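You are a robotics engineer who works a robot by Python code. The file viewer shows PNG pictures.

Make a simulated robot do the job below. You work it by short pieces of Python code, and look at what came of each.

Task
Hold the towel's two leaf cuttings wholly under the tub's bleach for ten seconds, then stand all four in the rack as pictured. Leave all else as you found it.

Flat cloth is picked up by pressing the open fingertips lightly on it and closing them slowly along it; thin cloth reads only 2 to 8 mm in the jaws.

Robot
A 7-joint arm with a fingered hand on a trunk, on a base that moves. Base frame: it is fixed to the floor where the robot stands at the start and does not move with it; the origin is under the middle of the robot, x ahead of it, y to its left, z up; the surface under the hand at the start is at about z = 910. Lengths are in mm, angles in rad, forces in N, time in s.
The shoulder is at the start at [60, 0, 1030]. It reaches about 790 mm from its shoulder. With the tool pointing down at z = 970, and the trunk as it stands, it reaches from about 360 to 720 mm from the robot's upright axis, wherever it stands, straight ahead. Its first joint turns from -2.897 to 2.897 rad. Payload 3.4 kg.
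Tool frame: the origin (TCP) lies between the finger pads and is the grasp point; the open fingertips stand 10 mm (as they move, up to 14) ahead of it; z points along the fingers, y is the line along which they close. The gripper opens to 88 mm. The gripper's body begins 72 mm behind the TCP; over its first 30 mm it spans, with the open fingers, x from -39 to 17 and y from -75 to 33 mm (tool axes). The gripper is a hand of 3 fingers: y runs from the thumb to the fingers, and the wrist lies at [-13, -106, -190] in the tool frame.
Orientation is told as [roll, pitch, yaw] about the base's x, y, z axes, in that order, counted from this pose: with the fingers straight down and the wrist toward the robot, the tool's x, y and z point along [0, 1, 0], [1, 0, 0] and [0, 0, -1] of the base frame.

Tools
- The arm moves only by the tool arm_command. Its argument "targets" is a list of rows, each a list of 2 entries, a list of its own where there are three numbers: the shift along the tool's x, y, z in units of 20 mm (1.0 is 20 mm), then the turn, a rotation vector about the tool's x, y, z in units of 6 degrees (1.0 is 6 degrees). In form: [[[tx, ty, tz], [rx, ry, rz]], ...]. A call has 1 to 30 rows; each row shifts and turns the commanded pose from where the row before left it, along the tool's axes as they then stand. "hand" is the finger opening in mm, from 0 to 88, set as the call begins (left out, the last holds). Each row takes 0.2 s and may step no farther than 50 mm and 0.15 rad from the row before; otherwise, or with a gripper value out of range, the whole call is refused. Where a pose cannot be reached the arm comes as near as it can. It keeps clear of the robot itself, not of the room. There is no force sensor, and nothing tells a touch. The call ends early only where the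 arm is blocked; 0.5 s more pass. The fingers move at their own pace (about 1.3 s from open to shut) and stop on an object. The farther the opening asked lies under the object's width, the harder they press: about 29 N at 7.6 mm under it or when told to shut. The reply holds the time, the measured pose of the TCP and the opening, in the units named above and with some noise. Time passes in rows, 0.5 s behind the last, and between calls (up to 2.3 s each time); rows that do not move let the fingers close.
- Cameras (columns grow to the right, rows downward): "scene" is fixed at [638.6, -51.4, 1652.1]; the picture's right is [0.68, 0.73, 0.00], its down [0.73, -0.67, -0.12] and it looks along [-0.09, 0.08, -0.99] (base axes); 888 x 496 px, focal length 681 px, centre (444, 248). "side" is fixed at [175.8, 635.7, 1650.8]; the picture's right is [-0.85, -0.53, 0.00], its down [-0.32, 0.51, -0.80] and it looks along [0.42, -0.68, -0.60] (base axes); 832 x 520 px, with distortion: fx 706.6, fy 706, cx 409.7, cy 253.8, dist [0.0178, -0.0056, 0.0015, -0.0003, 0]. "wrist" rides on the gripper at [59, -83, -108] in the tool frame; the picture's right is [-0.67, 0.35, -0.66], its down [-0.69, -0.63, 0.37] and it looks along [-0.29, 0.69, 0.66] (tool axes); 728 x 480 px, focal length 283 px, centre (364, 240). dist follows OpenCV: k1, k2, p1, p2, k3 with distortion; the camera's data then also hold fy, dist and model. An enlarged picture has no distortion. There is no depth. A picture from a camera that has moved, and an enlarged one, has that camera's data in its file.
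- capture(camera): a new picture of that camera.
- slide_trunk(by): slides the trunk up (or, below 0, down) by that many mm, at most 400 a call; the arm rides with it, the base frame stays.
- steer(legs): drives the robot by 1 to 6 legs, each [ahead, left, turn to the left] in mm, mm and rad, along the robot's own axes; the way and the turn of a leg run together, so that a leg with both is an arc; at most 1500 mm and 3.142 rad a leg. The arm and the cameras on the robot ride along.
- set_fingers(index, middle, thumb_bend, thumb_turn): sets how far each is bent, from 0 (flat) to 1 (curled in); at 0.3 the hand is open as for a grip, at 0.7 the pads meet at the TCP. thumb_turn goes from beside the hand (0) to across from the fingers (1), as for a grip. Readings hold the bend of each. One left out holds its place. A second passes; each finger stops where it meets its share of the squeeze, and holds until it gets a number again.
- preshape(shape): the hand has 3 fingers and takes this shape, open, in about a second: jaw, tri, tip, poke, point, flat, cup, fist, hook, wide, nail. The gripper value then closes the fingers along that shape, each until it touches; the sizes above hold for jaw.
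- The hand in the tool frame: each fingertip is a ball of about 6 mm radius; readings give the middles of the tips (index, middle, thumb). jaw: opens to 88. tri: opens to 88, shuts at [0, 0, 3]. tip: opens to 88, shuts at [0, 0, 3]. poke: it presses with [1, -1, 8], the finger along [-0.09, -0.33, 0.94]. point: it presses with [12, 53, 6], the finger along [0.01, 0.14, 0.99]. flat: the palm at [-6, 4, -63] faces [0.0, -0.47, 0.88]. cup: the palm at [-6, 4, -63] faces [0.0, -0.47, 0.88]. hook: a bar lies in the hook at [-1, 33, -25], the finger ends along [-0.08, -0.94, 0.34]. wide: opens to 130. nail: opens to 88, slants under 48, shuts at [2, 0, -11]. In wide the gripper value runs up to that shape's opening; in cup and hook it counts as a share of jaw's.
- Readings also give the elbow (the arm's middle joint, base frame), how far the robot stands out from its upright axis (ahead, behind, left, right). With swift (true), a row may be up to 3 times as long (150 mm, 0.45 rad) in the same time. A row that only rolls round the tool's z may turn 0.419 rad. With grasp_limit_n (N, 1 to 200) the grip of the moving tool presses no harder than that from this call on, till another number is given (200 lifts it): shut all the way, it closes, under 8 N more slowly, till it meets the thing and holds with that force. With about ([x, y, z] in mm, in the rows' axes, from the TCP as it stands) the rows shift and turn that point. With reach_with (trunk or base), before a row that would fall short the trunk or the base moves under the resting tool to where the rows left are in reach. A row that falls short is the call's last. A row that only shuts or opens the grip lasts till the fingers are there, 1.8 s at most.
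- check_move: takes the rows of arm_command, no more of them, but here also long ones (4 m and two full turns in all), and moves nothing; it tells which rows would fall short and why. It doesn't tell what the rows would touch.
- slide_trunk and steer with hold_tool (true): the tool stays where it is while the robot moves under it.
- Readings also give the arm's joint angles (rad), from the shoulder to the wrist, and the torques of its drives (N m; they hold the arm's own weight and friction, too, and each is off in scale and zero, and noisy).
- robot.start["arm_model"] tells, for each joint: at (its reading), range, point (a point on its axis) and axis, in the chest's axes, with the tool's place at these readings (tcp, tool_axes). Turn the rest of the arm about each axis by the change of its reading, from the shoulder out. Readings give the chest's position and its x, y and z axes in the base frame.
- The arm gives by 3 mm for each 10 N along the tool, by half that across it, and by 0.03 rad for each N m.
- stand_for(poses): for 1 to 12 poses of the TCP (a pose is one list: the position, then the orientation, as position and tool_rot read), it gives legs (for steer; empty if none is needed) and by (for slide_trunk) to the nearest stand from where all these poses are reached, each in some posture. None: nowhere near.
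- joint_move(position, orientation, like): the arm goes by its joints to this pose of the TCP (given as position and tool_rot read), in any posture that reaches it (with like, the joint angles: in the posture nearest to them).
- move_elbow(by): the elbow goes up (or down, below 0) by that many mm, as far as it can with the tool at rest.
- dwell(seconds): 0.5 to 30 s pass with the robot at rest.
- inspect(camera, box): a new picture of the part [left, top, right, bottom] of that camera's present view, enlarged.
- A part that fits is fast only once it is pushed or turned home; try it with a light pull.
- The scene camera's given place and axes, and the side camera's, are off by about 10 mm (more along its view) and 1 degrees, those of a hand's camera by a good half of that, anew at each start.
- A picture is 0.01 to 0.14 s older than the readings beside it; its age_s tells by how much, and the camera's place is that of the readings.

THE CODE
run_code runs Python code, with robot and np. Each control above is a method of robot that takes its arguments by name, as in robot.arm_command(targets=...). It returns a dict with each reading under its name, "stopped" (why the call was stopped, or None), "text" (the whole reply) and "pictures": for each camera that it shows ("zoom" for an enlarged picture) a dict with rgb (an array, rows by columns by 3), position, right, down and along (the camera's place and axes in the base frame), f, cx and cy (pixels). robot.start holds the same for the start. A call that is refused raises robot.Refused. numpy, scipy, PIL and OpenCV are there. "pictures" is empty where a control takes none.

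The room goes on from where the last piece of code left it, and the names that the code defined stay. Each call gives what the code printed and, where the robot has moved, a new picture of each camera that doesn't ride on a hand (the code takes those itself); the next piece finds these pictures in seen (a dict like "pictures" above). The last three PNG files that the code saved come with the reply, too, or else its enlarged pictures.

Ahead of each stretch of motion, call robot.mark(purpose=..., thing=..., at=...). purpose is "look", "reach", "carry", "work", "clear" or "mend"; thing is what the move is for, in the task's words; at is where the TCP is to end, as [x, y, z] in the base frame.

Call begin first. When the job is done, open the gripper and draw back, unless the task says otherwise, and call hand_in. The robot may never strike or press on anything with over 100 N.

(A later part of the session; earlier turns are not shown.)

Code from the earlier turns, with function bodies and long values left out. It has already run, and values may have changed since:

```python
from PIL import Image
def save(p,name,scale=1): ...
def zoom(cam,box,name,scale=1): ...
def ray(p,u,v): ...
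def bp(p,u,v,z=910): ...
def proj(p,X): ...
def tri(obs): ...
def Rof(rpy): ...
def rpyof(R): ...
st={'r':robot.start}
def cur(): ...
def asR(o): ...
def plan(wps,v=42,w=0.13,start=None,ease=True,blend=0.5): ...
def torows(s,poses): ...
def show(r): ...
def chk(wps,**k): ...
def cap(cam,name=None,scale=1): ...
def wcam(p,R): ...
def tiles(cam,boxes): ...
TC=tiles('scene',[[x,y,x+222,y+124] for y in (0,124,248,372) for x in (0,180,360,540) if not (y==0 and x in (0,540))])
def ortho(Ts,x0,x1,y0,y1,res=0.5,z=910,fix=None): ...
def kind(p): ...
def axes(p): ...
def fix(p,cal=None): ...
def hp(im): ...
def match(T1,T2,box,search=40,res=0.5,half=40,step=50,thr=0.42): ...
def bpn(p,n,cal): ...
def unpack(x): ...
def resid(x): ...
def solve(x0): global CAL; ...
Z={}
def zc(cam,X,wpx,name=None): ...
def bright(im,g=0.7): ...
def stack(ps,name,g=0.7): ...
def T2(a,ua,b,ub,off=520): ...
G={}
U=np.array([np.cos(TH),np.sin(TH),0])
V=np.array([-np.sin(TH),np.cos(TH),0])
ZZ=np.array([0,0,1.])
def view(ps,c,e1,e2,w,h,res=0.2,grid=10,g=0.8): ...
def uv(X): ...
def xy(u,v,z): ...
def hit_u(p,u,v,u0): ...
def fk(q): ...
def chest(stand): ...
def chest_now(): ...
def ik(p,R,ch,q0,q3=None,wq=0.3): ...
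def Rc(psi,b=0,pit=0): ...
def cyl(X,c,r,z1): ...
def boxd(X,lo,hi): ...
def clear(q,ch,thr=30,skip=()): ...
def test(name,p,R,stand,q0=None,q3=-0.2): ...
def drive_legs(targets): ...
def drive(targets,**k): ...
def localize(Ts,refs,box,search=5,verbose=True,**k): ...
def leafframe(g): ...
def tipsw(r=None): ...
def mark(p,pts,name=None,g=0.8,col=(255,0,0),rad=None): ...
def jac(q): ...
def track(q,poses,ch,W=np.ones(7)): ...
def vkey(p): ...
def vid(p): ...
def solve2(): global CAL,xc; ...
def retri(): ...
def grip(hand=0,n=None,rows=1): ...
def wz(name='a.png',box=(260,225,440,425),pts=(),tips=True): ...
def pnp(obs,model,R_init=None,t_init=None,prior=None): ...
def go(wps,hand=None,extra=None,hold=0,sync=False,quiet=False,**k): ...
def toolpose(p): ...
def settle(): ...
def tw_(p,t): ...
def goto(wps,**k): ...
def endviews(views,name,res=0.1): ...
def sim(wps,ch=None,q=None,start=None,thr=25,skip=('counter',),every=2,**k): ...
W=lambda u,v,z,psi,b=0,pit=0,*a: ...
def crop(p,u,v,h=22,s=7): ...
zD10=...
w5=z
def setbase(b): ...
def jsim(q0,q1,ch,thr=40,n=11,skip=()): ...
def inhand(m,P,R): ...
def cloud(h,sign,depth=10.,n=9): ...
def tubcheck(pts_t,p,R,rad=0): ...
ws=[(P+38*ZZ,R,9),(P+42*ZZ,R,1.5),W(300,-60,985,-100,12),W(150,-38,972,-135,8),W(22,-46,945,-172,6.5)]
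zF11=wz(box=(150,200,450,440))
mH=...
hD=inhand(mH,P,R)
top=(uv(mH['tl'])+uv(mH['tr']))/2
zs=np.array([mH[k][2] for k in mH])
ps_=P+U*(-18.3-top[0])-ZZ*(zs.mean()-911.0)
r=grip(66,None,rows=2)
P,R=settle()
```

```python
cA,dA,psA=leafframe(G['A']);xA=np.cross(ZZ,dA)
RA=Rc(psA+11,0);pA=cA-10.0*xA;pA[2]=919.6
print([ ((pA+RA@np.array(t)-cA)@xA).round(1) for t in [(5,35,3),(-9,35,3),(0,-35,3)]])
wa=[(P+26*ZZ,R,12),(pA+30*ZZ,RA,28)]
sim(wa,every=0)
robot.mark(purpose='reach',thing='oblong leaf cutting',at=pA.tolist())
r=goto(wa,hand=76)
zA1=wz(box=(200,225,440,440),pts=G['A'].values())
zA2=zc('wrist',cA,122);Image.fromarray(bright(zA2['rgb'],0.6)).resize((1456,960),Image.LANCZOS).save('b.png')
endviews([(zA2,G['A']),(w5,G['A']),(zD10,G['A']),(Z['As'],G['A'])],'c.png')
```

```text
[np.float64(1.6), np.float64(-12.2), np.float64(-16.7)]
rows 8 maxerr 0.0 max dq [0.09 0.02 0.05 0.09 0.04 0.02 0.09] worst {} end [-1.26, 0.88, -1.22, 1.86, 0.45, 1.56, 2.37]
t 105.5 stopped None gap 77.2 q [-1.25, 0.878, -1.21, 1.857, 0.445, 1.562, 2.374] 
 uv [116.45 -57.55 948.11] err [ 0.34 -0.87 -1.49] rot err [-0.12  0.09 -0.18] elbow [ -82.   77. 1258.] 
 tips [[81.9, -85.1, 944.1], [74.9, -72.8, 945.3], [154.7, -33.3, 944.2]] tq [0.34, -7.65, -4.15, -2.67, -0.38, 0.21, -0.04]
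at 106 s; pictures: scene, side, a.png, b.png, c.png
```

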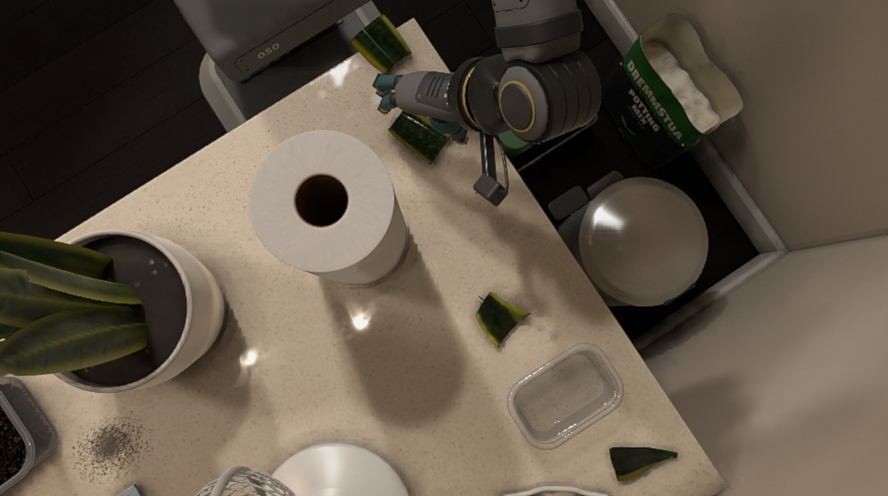

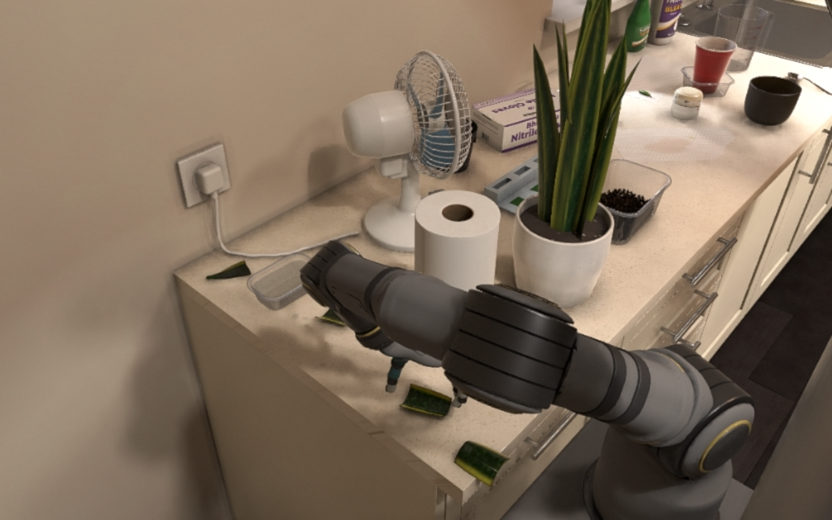

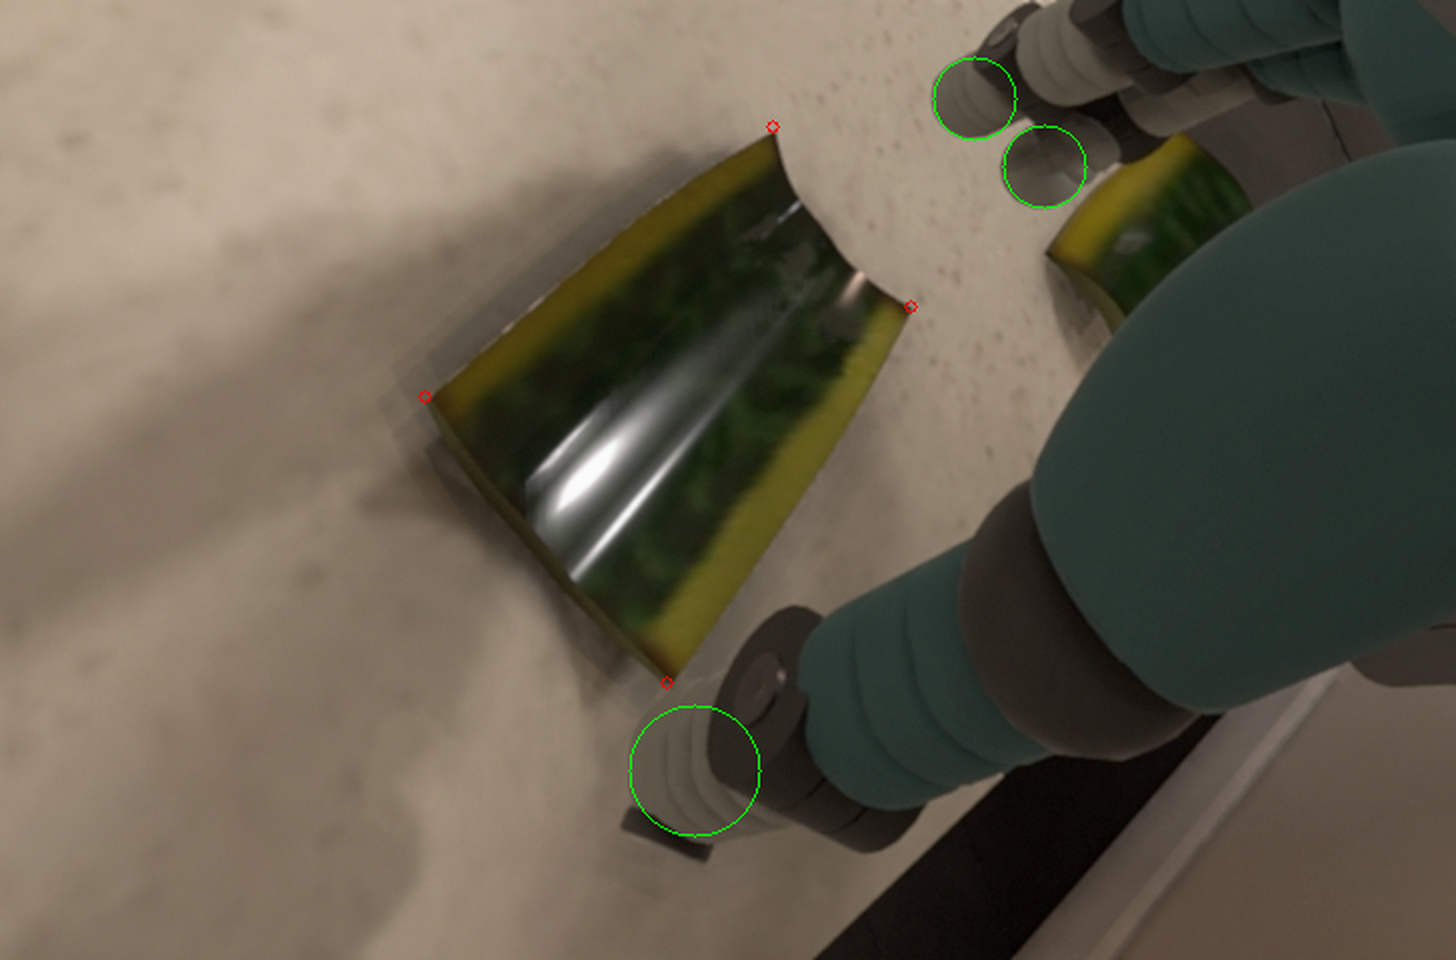

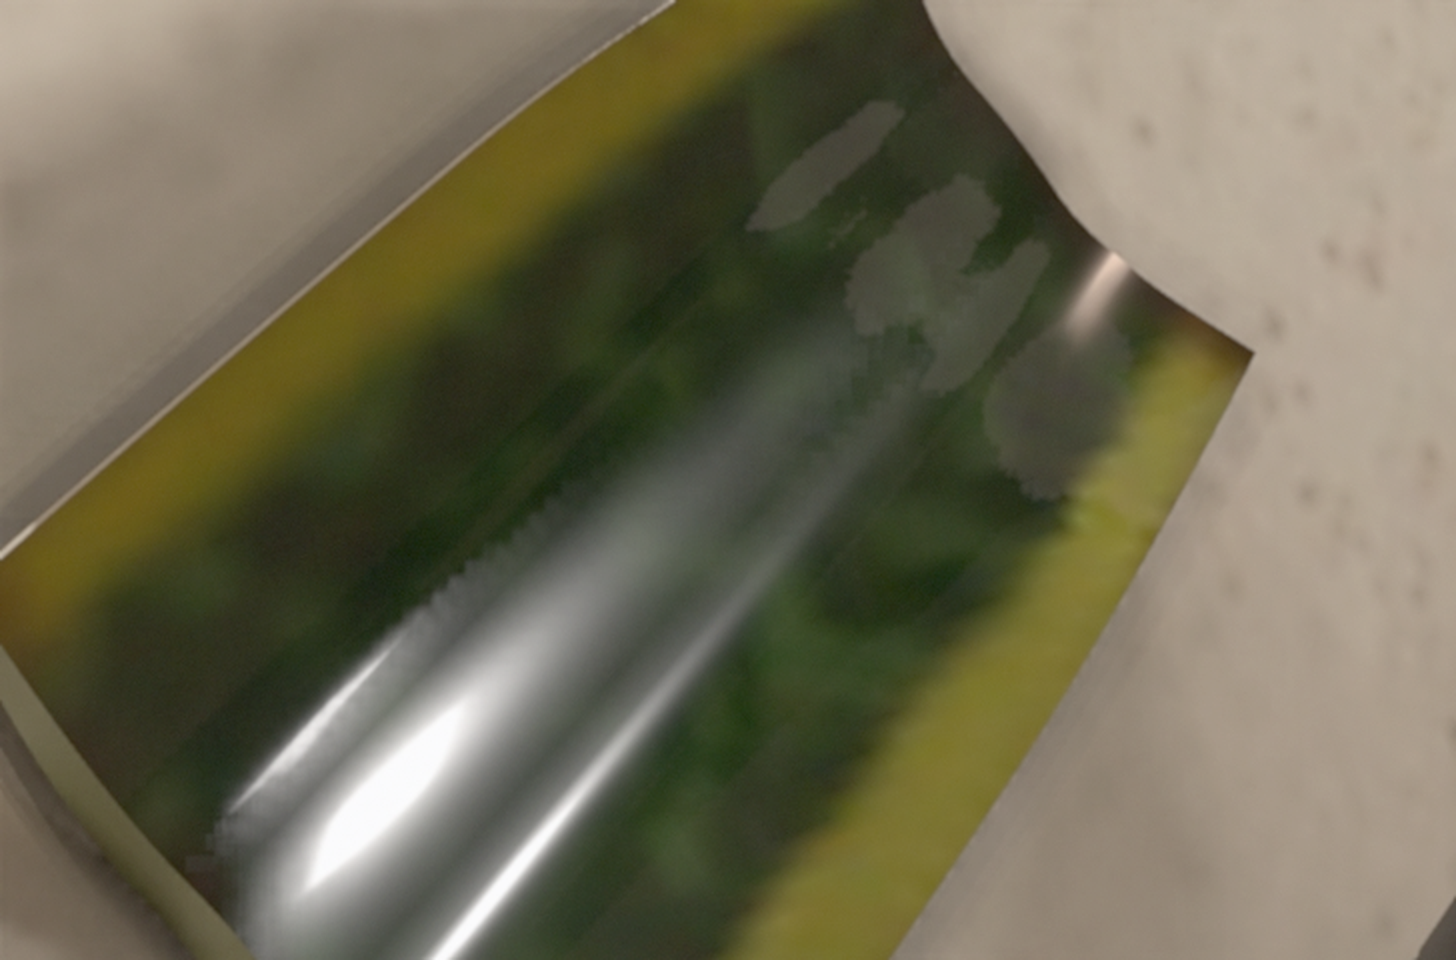

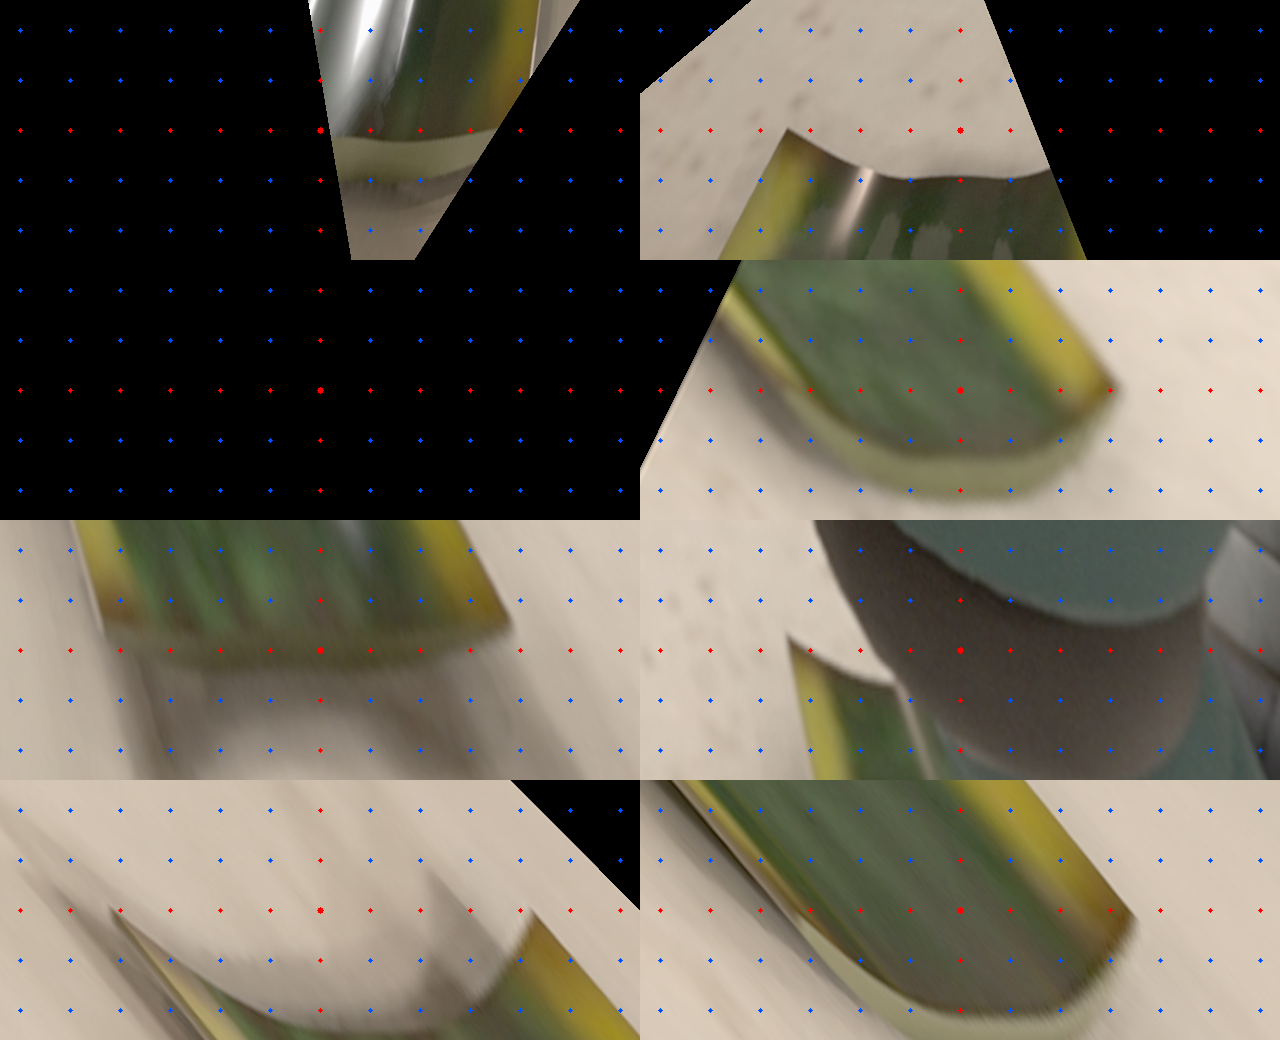

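```python
import inspect as _i
cap('scene','s.png'); cap('side','d.png'); cap('wrist','w.png')
```

```text
at 106 s; pictures: s.png, d.png, w.png
```

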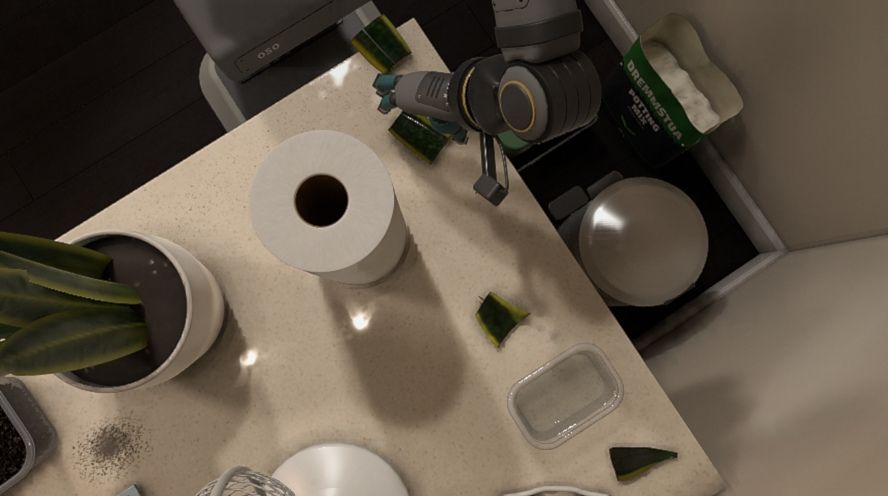

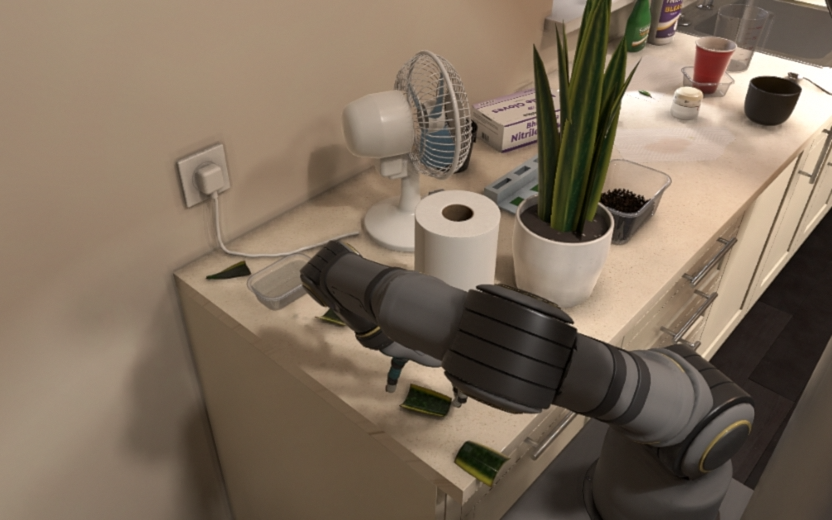

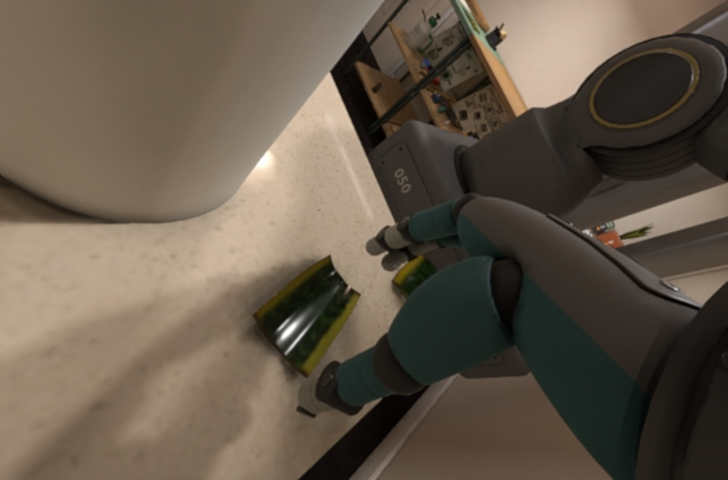

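```python
zoom('side',[590,60,750,160],'a.png',1);zoom('side',[470,140,590,215],'b.png',1)
```

```text
at 106 s; pictures: a.png, b.png
```

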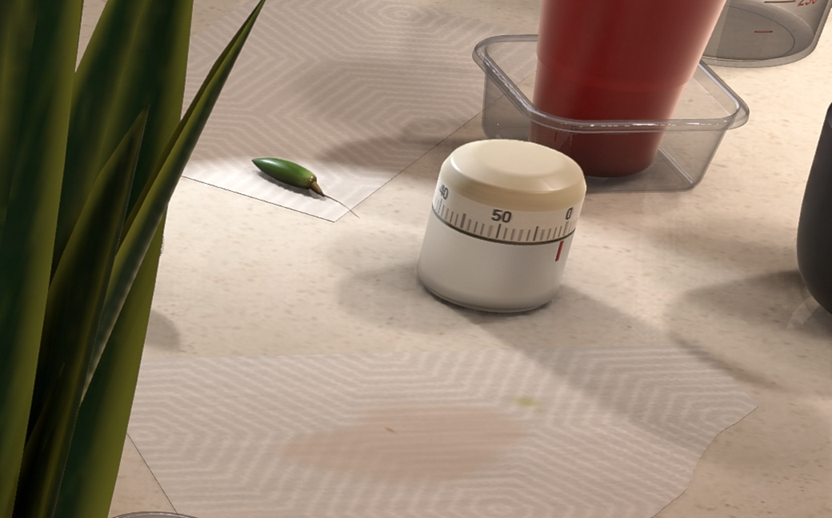

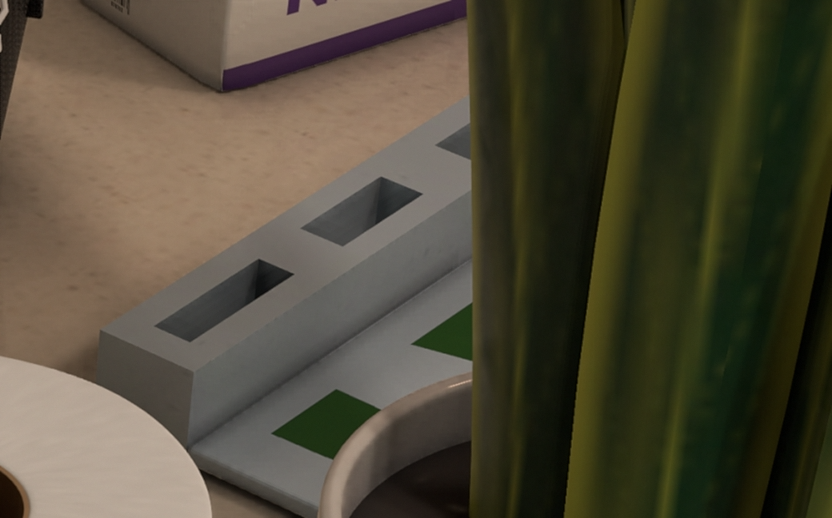

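```python
robot.mark(purpose='reach',thing='oblong leaf cutting',at=[float(x) for x in pA])
r=goto([(pA+np.array([0,0,8.]),RA,20),(pA,RA,8)])
wz('a.png',box=(230,230,430,440),pts=list(G['A'].values()))
print(r['fingertips'])
```

```text
t 106.7 stopped None gap 77.2 q [-1.223, 0.925, -1.152, 1.868, 0.492, 1.501, 2.374] 
 uv [116.79 -54.88 920.3 ] err [0.69 1.8  0.7 ] rot err [-0.08 -0.1   0.17] elbow [ -72.   81. 1243.] 
 tips [[82.4, -82.6, 916.2], [75.3, -70.3, 917.3], [154.9, -30.4, 916.5]] tq [0.1, -7.81, -4.03, -2.26, -0.3, 0.2, 0.05]
[[5.0, 43.9, 4.1], [-9.2, 43.3, 2.9], [-0.2, -45.3, 3.8]]
at 107 s; pictures: scene, side, a.png
```

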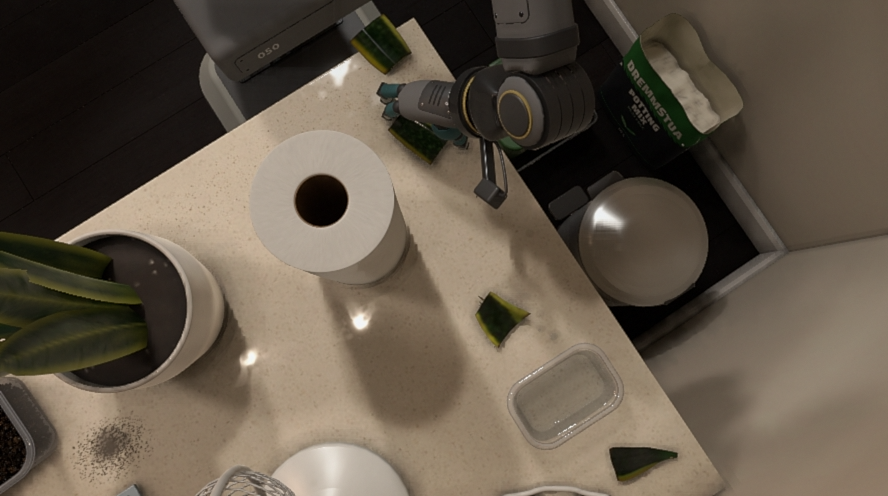

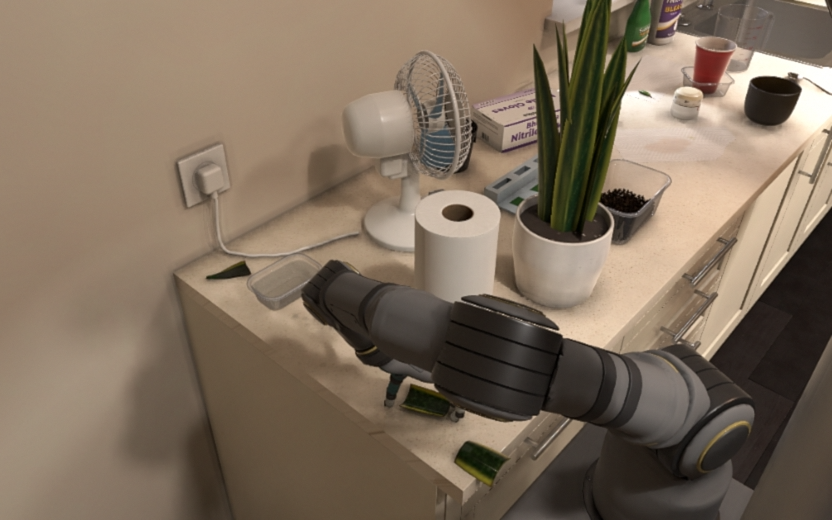

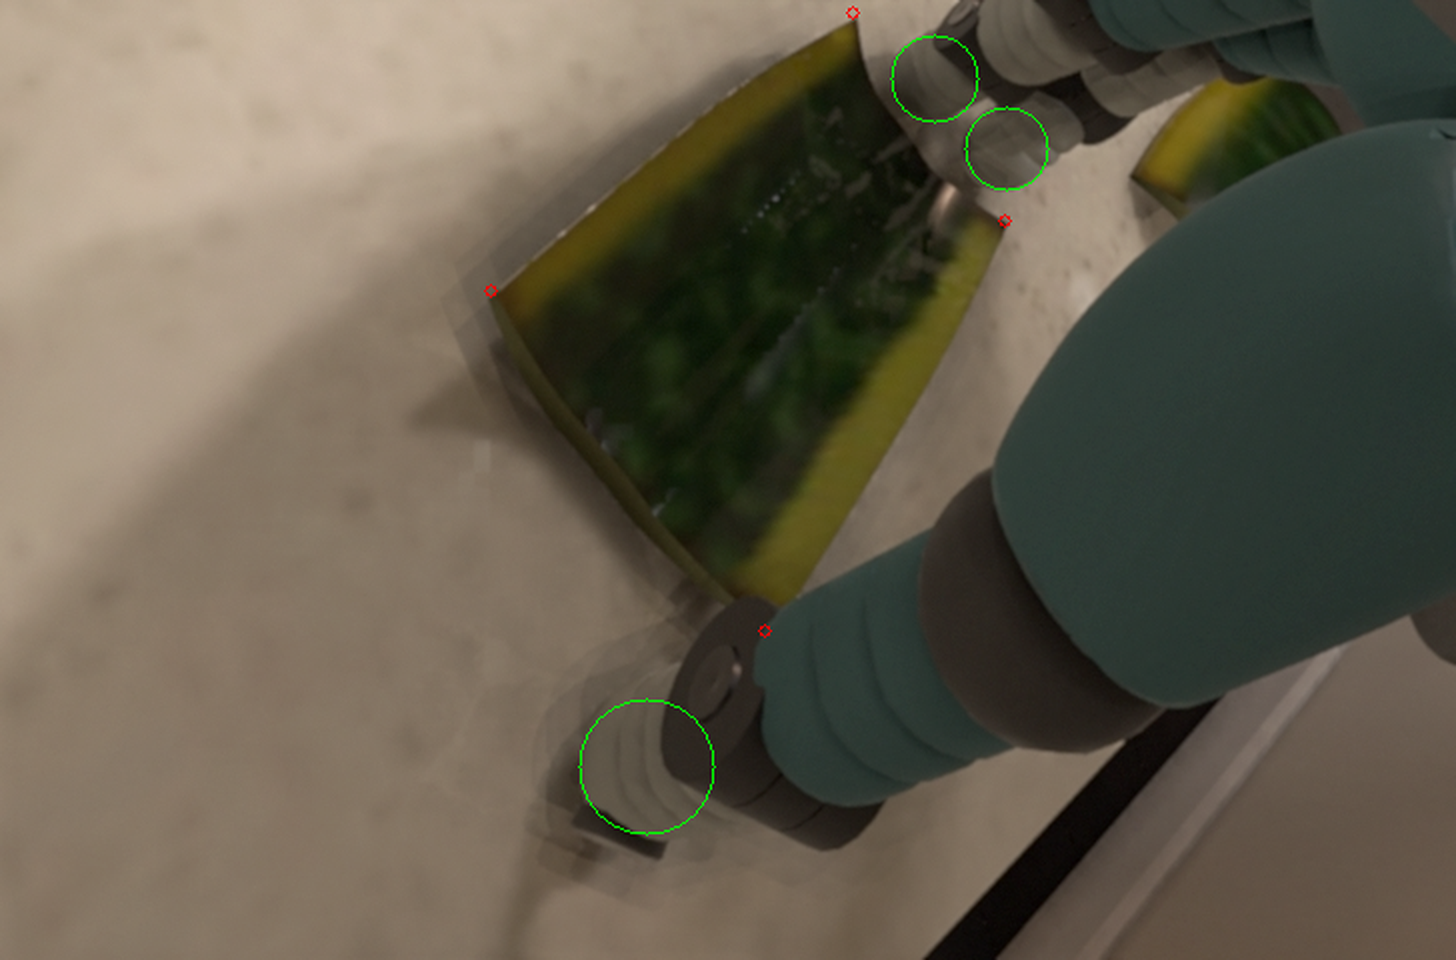

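```python
P,R=settle()
cA_,dA_,_=leafframe(G['A']); print(uv(cA_),dA_,_)
xl=np.cross(dA_,[0,0,1.]) 
print('xA',xA,'dA',dA_)
for k,X in G['A'].items(): print(k,((X-cA_)@dA_).round(1),((X-cA_)@xA).round(1))
for nm,t in zip('imt',st['r']['fingertips']):
    t=np.array(t,float); 
    for f in (1.0,0.8):
        tt=t*[1,f,1]; X=P+R@tt; print(nm,f,((X-cA_)@dA_).round(1),((X-cA_)@xA).round(1),X[2].round(1))
print(uv(P),uv(pA))
```

```text
[119.73 -66.   920.05] [-0.98 -0.19  0.  ] -158.7424978704597
xA [ 0.19 -0.98  0.  ] dA [-0.98 -0.19  0.  ]
bl 30.9 -16.7
br 30.9 16.7
tl -30.9 -20.8
tr -30.9 20.8
i 1.0 40.8 2.0 916.2
i 0.8 32.2 0.3 916.2
m 1.0 43.0 -12.1 917.3
m 0.8 34.5 -13.7 917.3
t 1.0 -45.7 -20.4 916.5
t 0.8 -36.8 -18.6 916.5
[116.79 -54.88 920.3 ] [116.11 -56.68 919.6 ]
at 107 s; pictures: none, as the robot has not moved
```

```python
r=goto([(pA+np.array([0,0,.3]),RA,8)],hand=0,extra={'grasp_limit_n':6},hold=8)
print(r['fingertips'],r['bend'])
wz('a.png',box=(230,230,430,440),pts=list(G['A'].values()))
```

```text
t 108.7 stopped None gap 57.7 q [-1.223, 0.923, -1.154, 1.876, 0.489, 1.497, 2.37] 
 uv [115.31 -58.86 919.59] err [-0.8  -2.18 -0.31] rot err [-0.06 -0.05  0.11] elbow [ -74.   78. 1247.] 
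 tips [[87.0, -82.9, 916.6], [81.6, -69.7, 916.0], [144.8, -39.7, 916.2]] tq [0.14, -8.02, -3.83, -2.26, -0.16, 0.07, -0.01]
[[5.1, 36.8, 3.0], [-8.9, 34.3, 3.6], [-0.4, -35.2, 3.4]] [0.43, 0.45, 0.44, 0.99]
at 109 s; pictures: scene, side, a.png
```

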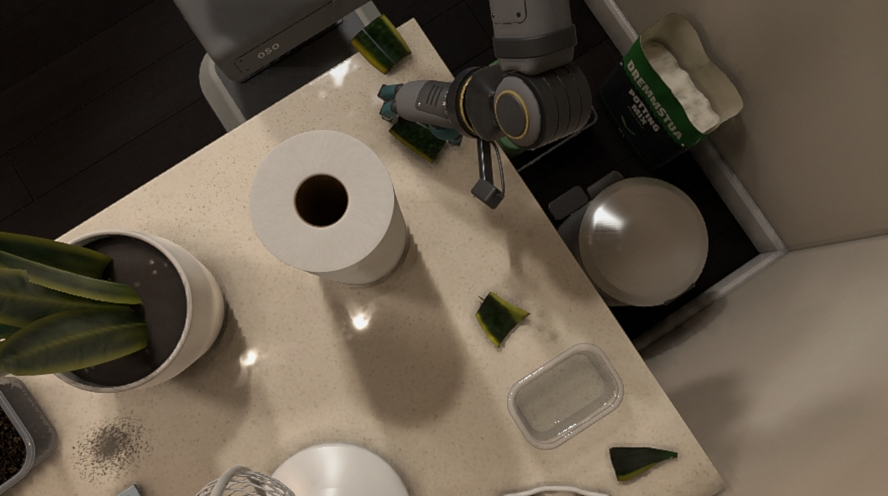

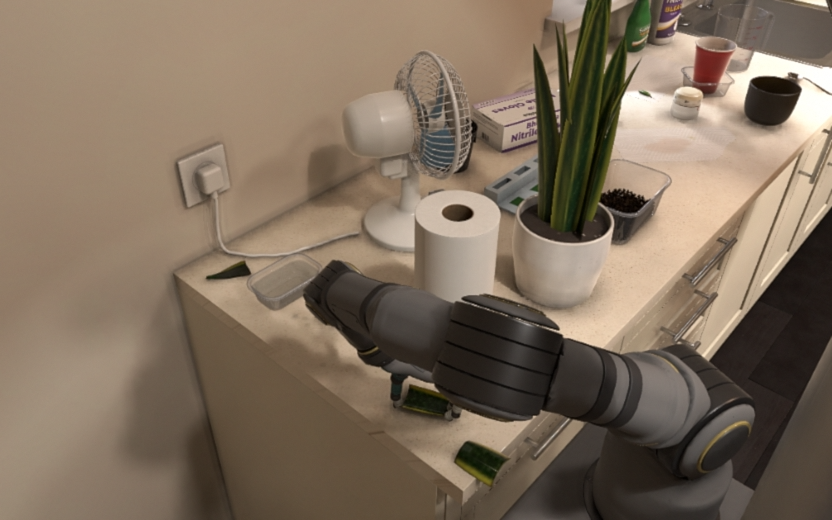

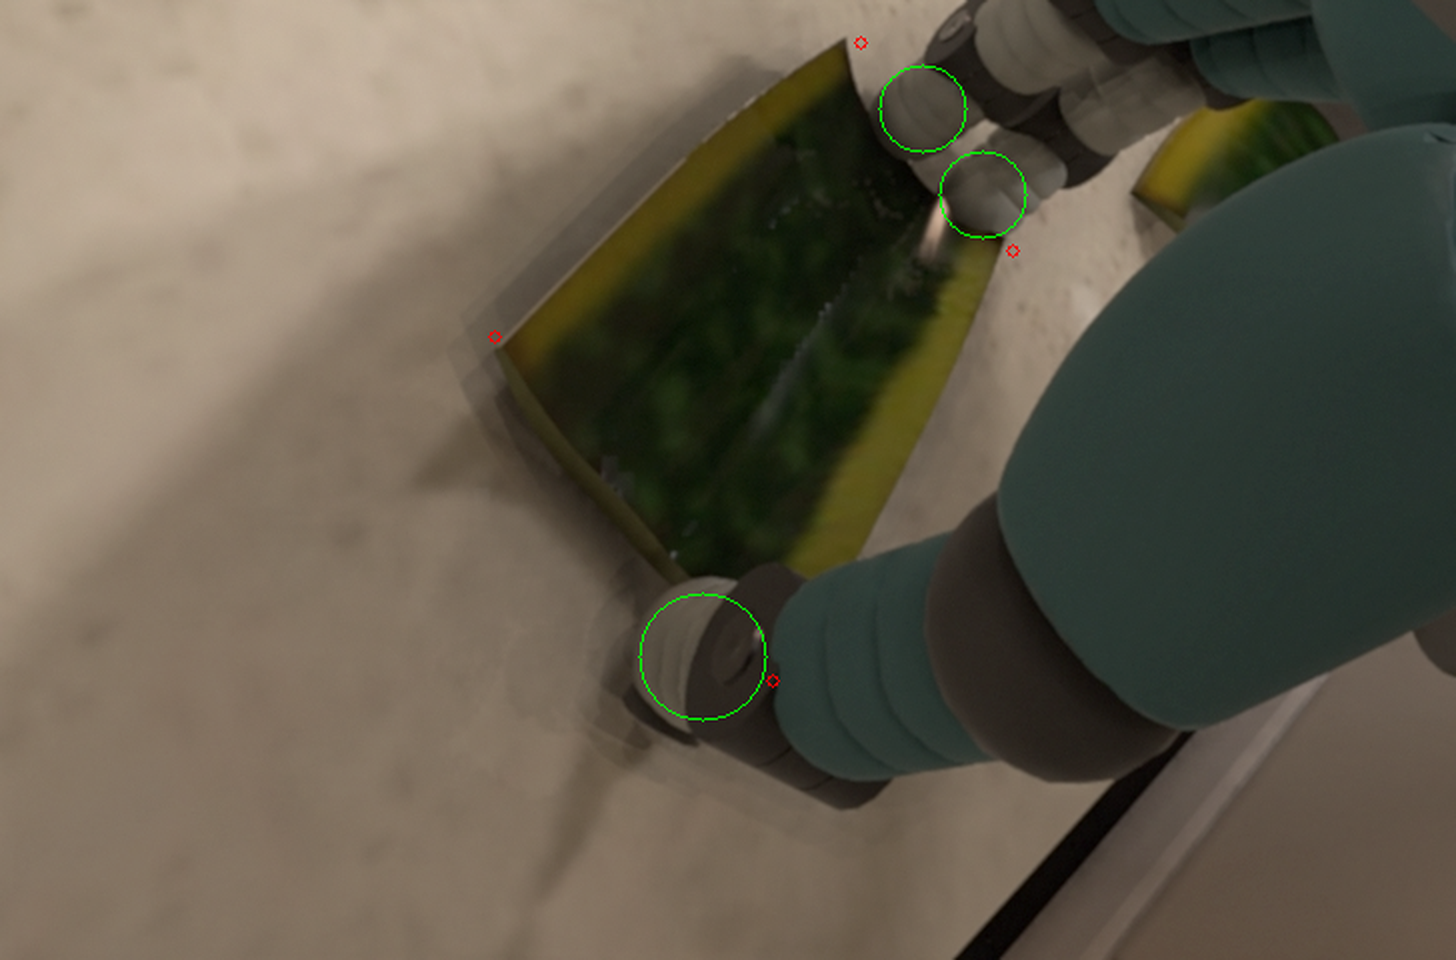

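```python
P0,R0=settle(); hA0=inhand(G['A'],P0,R0)
robot.mark(purpose='carry',thing='oblong leaf cutting',at=[float(x) for x in xy(441,-91,931)])
r=goto([(P0+np.array([0,0,18.])+6*U,RA,10)],extra={'grasp_limit_n':5})
print(r['fingertips'],r['bend'])
P,R=settle()
zA=wz('a.png',box=(230,230,430,440),pts=[P+R@x for x in hA0.values()])
```

```text
t 109.8 stopped None gap 55.3 q [-1.22, 0.901, -1.178, 1.841, 0.463, 1.541, 2.37] 
 uv [122.65 -56.91 936.52] err [ 1.34  1.96 -1.08] rot err [-0.01 -0.04  0.15] elbow [ -72.   74. 1251.] 
 tips [[97.8, -78.0, 933.6], [88.3, -68.2, 933.5], [152.9, -40.0, 932.7]] tq [0.44, -8.25, -4.1, -2.67, -0.39, 0.37, 0.02]
[[4.5, 32.3, 2.9], [-8.9, 35.1, 3.0], [1.9, -34.6, 3.8]] [0.46, 0.44, 0.45, 0.99]
at 110 s; pictures: scene, side, a.png
```

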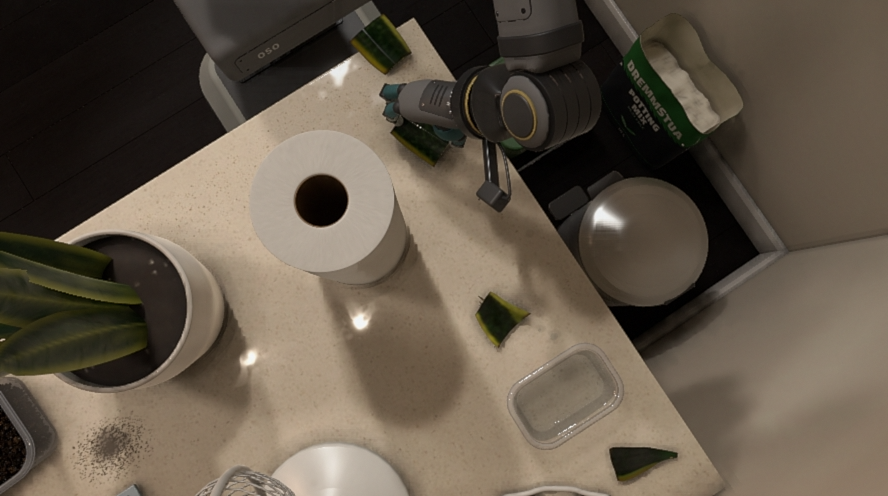

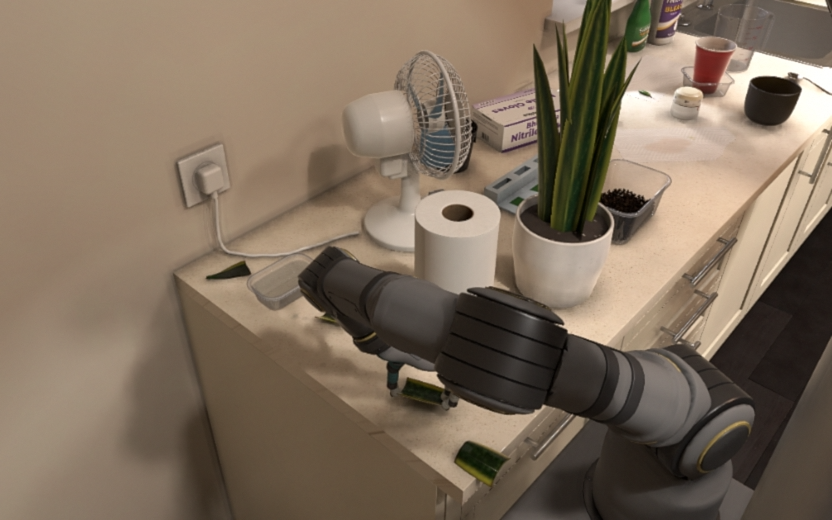

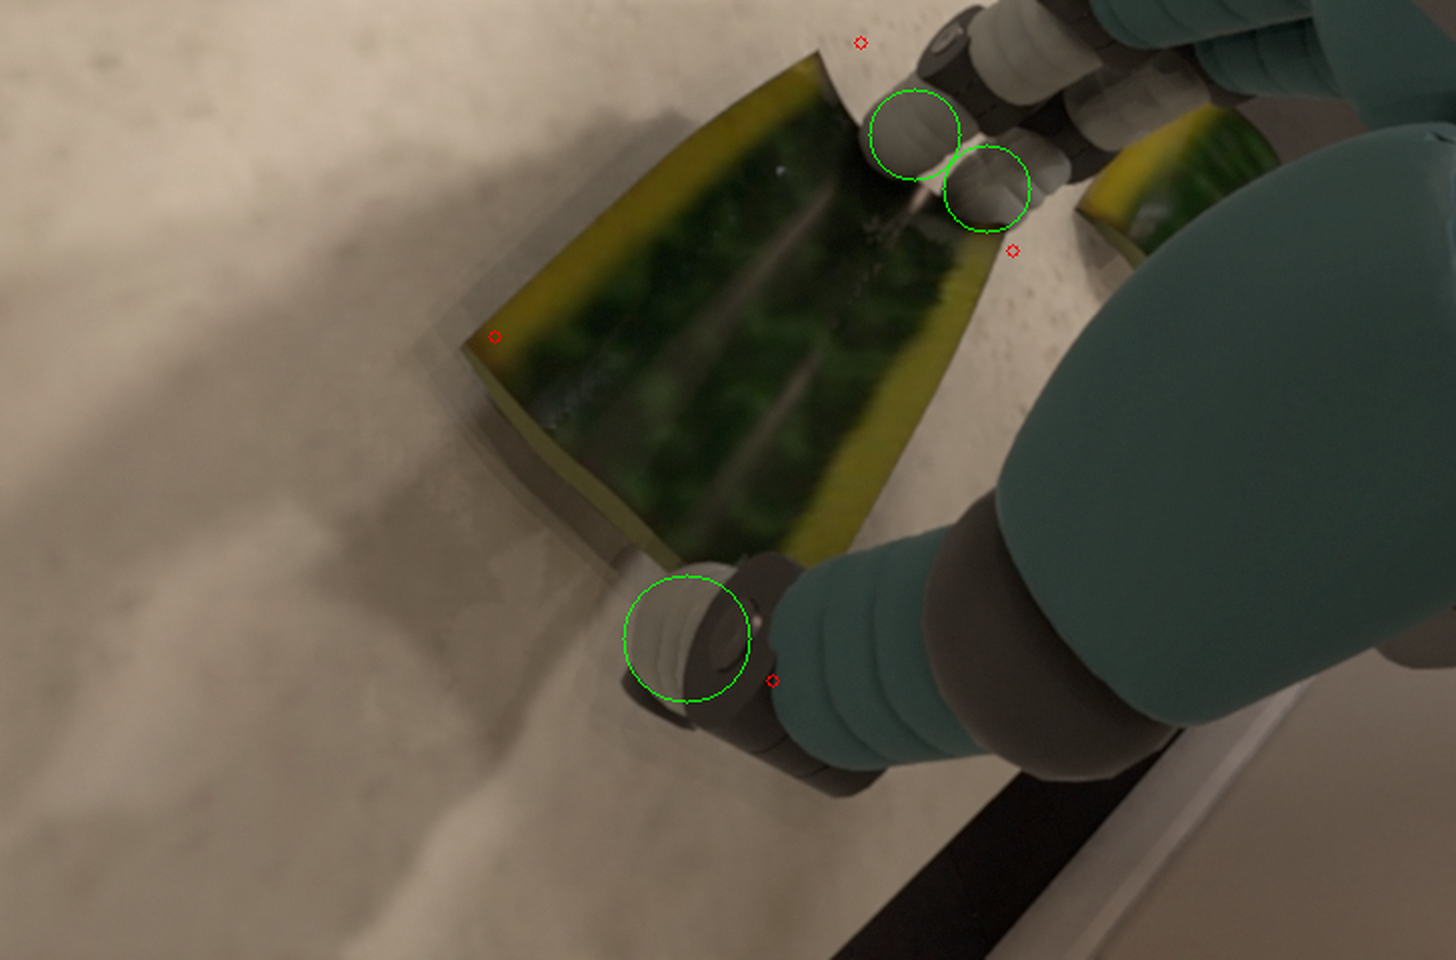

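```python
c=P+R@np.mean(list(hA0.values()),0)
a=zc('side',c,110,'sA');b=zc('scene',c,130,'cA')
stack([a,b],'a.png')
```

```text
at 110 s; pictures: a.png
```

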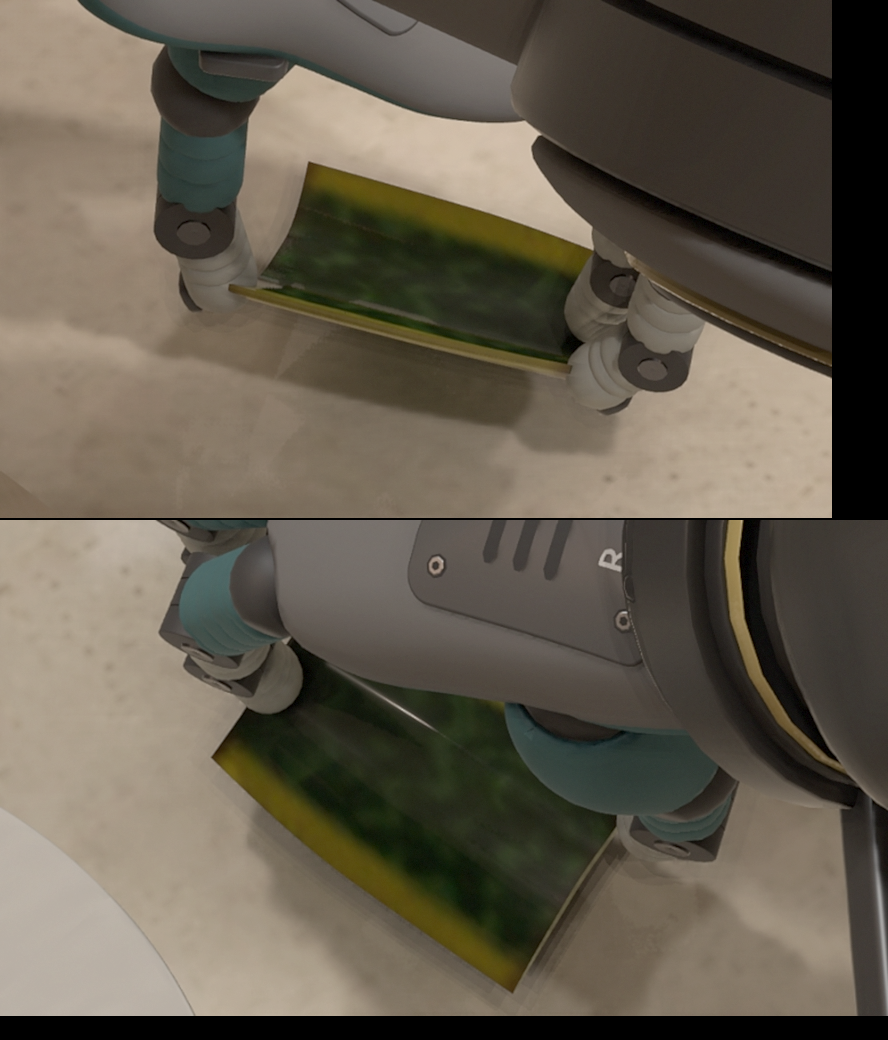

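```python
obs=[(zA,'br',409,25.5),(zA,'tr',231,173),(Z['sA'],'tr',309,162),(Z['sA'],'tl',230,288),(Z['sA'],'bl',571,371),(Z['cA'],'br',212,237),(Z['cA'],'tr',514,473)]
m=pnp(obs,G['A'],t_init=c)
hA=inhand(m,P,R)
for k in m: print(k,uv(m[k]),hA[k],hA0[k])
print(st['r']['fingertips'])
```

```text
pnp res mm [-0.21, -0.43, 0.14, -0.68, -0.58, 0.45, -0.41, -0.21, -0.02, 0.21, -0.09, -0.15, 0.08, -0.15] x [-1.96, -2.05, -3.82, 7.45, 0.88, 0.66]
bl [ 90.75 -63.24 936.6 ] [-11.75  30.33  -0.1 ] [-13.92  27.16  -0.47]
br [103.2  -93.12 928.48] [20.14 35.84  8.03] [18.82 33.62 -0.55]
tl [146.3  -35.98 938.74] [ -4.99 -31.19  -2.2 ] [ -6.08 -34.27  -0.24]
tr [161.83 -73.31 928.79] [ 34.85 -24.28   7.76] [ 34.77 -26.18  -0.53]
[[4.5, 32.3, 2.9], [-8.9, 35.1, 3.0], [1.9, -34.6, 3.8]]
at 110 s; pictures: none, as the robot has not moved
```

```python
clA=cloud(hA,+1)
print(clA[:,2].min(),clA[:,2].max())
tp=np.array(st['r']['fingertips'],float)
fing=np.vstack([tp,tp+[[0,4,-16],[0,4,-16],[0,-4,-16]],tp+[[0,6,-28],[0,6,-28],[0,-6,-28]]])
cc=np.mean(list(hA.values()),0)
for psi,b in [(-80,14),(-82,14),(-80,10),(-84,15)]:
    Rd=Rc(psi,b)
    c_=Rd@np.array([cc[0],0,cc[2]])+Rd@np.array([-1,1.5,0])
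    p=xy(441,-91.3,928.5)-c_
    print(psi,b,uv(p));tubcheck(clA,p,Rd);tubcheck(fing[:3],p,Rd,6);tubcheck(fing[3:6],p,Rd,8)
    print(np.array([uv(p+Rd@x) for x in hA.values()]).round(1).tolist())
    test(p,Rd) if False else None
```

```text
-2.1957462801668197 14.686026392428879
-80 14 [449.53 -87.73 929.69]
z 916.9..930.6 near 0.5 far -0.6 right 14.2 left 13.6
z 918.6..934.0 near 10.4 far -2.5 right 16.3 left 4.9
z 932.1..951.5 near 13.2 far -6.4 right 16.3 left 0.9
[[443.1, -56.0, 926.9], [412.3, -68.8, 926.8], [470.6, -111.3, 930.6], [432.2, -127.2, 930.6]]
-82 14 [449.65 -88.03 929.69]
z 916.9..930.6 near 1.3 far 0.1 right 14.6 left 13.6
z 918.6..934.0 near 11.4 far -1.5 right 15.5 left 4.7
z 932.1..951.5 near 14.3 far -5.4 right 15.3 left 0.8
[[444.3, -56.1, 926.9], [413.1, -67.8, 926.8], [469.9, -112.3, 930.6], [430.9, -126.9, 930.6]]
-80 10 [449.44 -87.78 930.32]
z 916.9..931.6 near 0.4 far -0.2 right 13.7 left 13.9
z 919.8..934.2 near 10.5 far -2.5 right 16.5 left 5.0
z 933.6..952.0 near 12.4 far -5.4 right 15.9 left 1.5
[[443.2, -55.9, 928.4], [412.4, -68.7, 925.9], [470.5, -111.4, 931.6], [432.1, -127.3, 928.8]]
-84 15 [449.77 -88.32 929.53]
z 916.7..931.1 near 2.1 far 0.8 right 15.1 left 13.7
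z 918.3..933.9 near 12.4 far -0.6 right 14.6 left 4.6
z 931.8..951.3 near 15.7 far -4.6 right 14.4 left 0.6
[[445.5, -56.2, 926.6], [413.9, -66.8, 927.0], [469.2, -113.3, 930.4], [429.7, -126.5, 931.1]]
at 110 s; pictures: none, as the robot has not moved
```

```python
import types,builtins
used=set()
def names(co):
    s=set(co.co_names)
    for c_ in co.co_consts:
        if isinstance(c_,types.CodeType): s|=names(c_)
    return s
for k_,v_ in list(globals().items()):
    if isinstance(v_,types.FunctionType) and v_.__globals__ is globals():
        used|={n_ for n_ in names(v_.__code__) if n_ in globals() and not callable(globals()[n_]) and not isinstance(globals()[n_],types.ModuleType)}
print(sorted(used))
```

```text
['AP', 'AX', 'C', 'CAL', 'G', 'HS', 'M', 'MNT', 'MNT_p', 'O', 'OBS', 'PT', 'QR', 'R0', 'S', 'SC', 'Sn', 'TA0', 'TCP0', 'TH', 'TUB', 'U', 'V', 'VIEWS', 'Z', 'ZZ', 'c_', 'pts', 'q_at', 'robot', 'st', 'w0', 'xc']
at 110 s; pictures: none, as the robot has not moved
```

```python
R0=np.array([[0,1,0],[1,0,0],[0,0,-1.]])
P,R=settle(); print(np.abs(Rc(-147.74,0)-RA).max(), uv(P))
for k_,v_ in list(globals().items()):
    if isinstance(v_,types.FunctionType) and v_.__globals__ is globals():
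        s_=names(v_.__code__)&{'c_','pts','xc','w0','S','C'}
        if s_: print(k_,s_)
cc=np.mean(list(hA.values()),0)
for psi,b in [(-80,14),(-82,14),(-80,10),(-84,15)]:
    Rd=Rc(psi,b)
    p=xy(441,-91.3,928.5)-Rd@np.array([cc[0]-1,1.5,cc[2]])
    print(psi,b,uv(p));tubcheck(clA,p,Rd);tubcheck(fing[:3],p,Rd,6);tubcheck(fing[3:6],p,Rd,8)
    print(np.array([uv(p+Rd@x) for x in hA.values()]).round(1).tolist())
    test('dip',p,Rd,None)
```

```text
4.043331344849577e-05 [122.65 -56.91 936.52]
wcam {'w0'}
kind {'S', 'C'}
match {'c_'}
zc {'C'}
solve2 {'xc'}
retri {'pts'}
-80 14 [431.76 -91.41 929.7 ]
z 916.9..930.6 near 10.0 far 7.5 right 15.4 left 16.7
z 918.6..934.0 near 10.4 far 21.0 right 6.5 left 8.5
z 932.2..951.5 near 7.4 far 25.6 right 3.4 left 6.6
[[425.8, -123.3, 927.0], [459.1, -123.0, 926.8], [421.0, -61.6, 930.6], [462.7, -61.3, 930.6]]
dip err 0.0 [-0.32, 1.08, -0.22, 0.88, -0.54, 1.06, 1.94] {'tub': (-4, 'hand10')} [  58.  -43. 1194.] [ 356.    3. 1111.]
-82 14 [431.76 -91.08 929.7 ]
z 916.9..930.6 near 10.6 far 7.0 right 15.4 left 16.8
z 918.6..934.0 near 11.3 far 22.1 right 6.9 left 8.1
z 932.2..951.5 near 8.8 far 26.9 right 3.9 left 6.0
[[424.7, -122.7, 927.0], [458.0, -123.6, 926.8], [422.1, -61.0, 930.6], [463.7, -62.1, 930.6]]
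dip err 0.0 [-0.32, 1.1, -0.22, 0.84, -0.53, 1.1, 1.96] {'tub': (-4, 'hand10')} [  60.  -43. 1188.] [ 359.    6. 1111.]
-80 10 [431.86 -91.39 930.34]
z 916.9..931.6 near 10.4 far 7.1 right 15.5 left 16.6
z 919.8..934.3 near 10.4 far 21.1 right 6.8 left 8.7
z 933.6..952.0 near 8.6 far 24.7 right 3.7 left 6.5
[[425.7, -123.3, 928.4], [459.0, -123.0, 925.9], [421.2, -61.6, 931.6], [462.8, -61.3, 928.7]]
dip err 0.0 [-0.3, 1.16, -0.22, 0.72, -0.49, 1.18, 1.84] {'tub': (-3, 'hand10')} [  66.  -46. 1173.] [ 369.    5. 1115.]
-84 15 [431.75 -90.76 929.54]
z 916.8..931.1 near 10.9 far 6.1 right 15.3 left 16.7
z 918.3..933.9 near 10.1 far 23.1 right 7.3 left 7.7
z 931.8..951.4 near 7.9 far 28.4 right 4.3 left 5.4
[[423.6, -122.1, 926.6], [456.9, -124.2, 927.0], [423.1, -60.3, 930.4], [464.7, -62.9, 931.1]]
dip err 0.0 [-0.32, 1.11, -0.22, 0.83, -0.53, 1.12, 2.0] {'tub': (-4, 'hand10')} [  61.  -42. 1186.] [ 360.    8. 1110.]
at 110 s; pictures: none, as the robot has not moved
```

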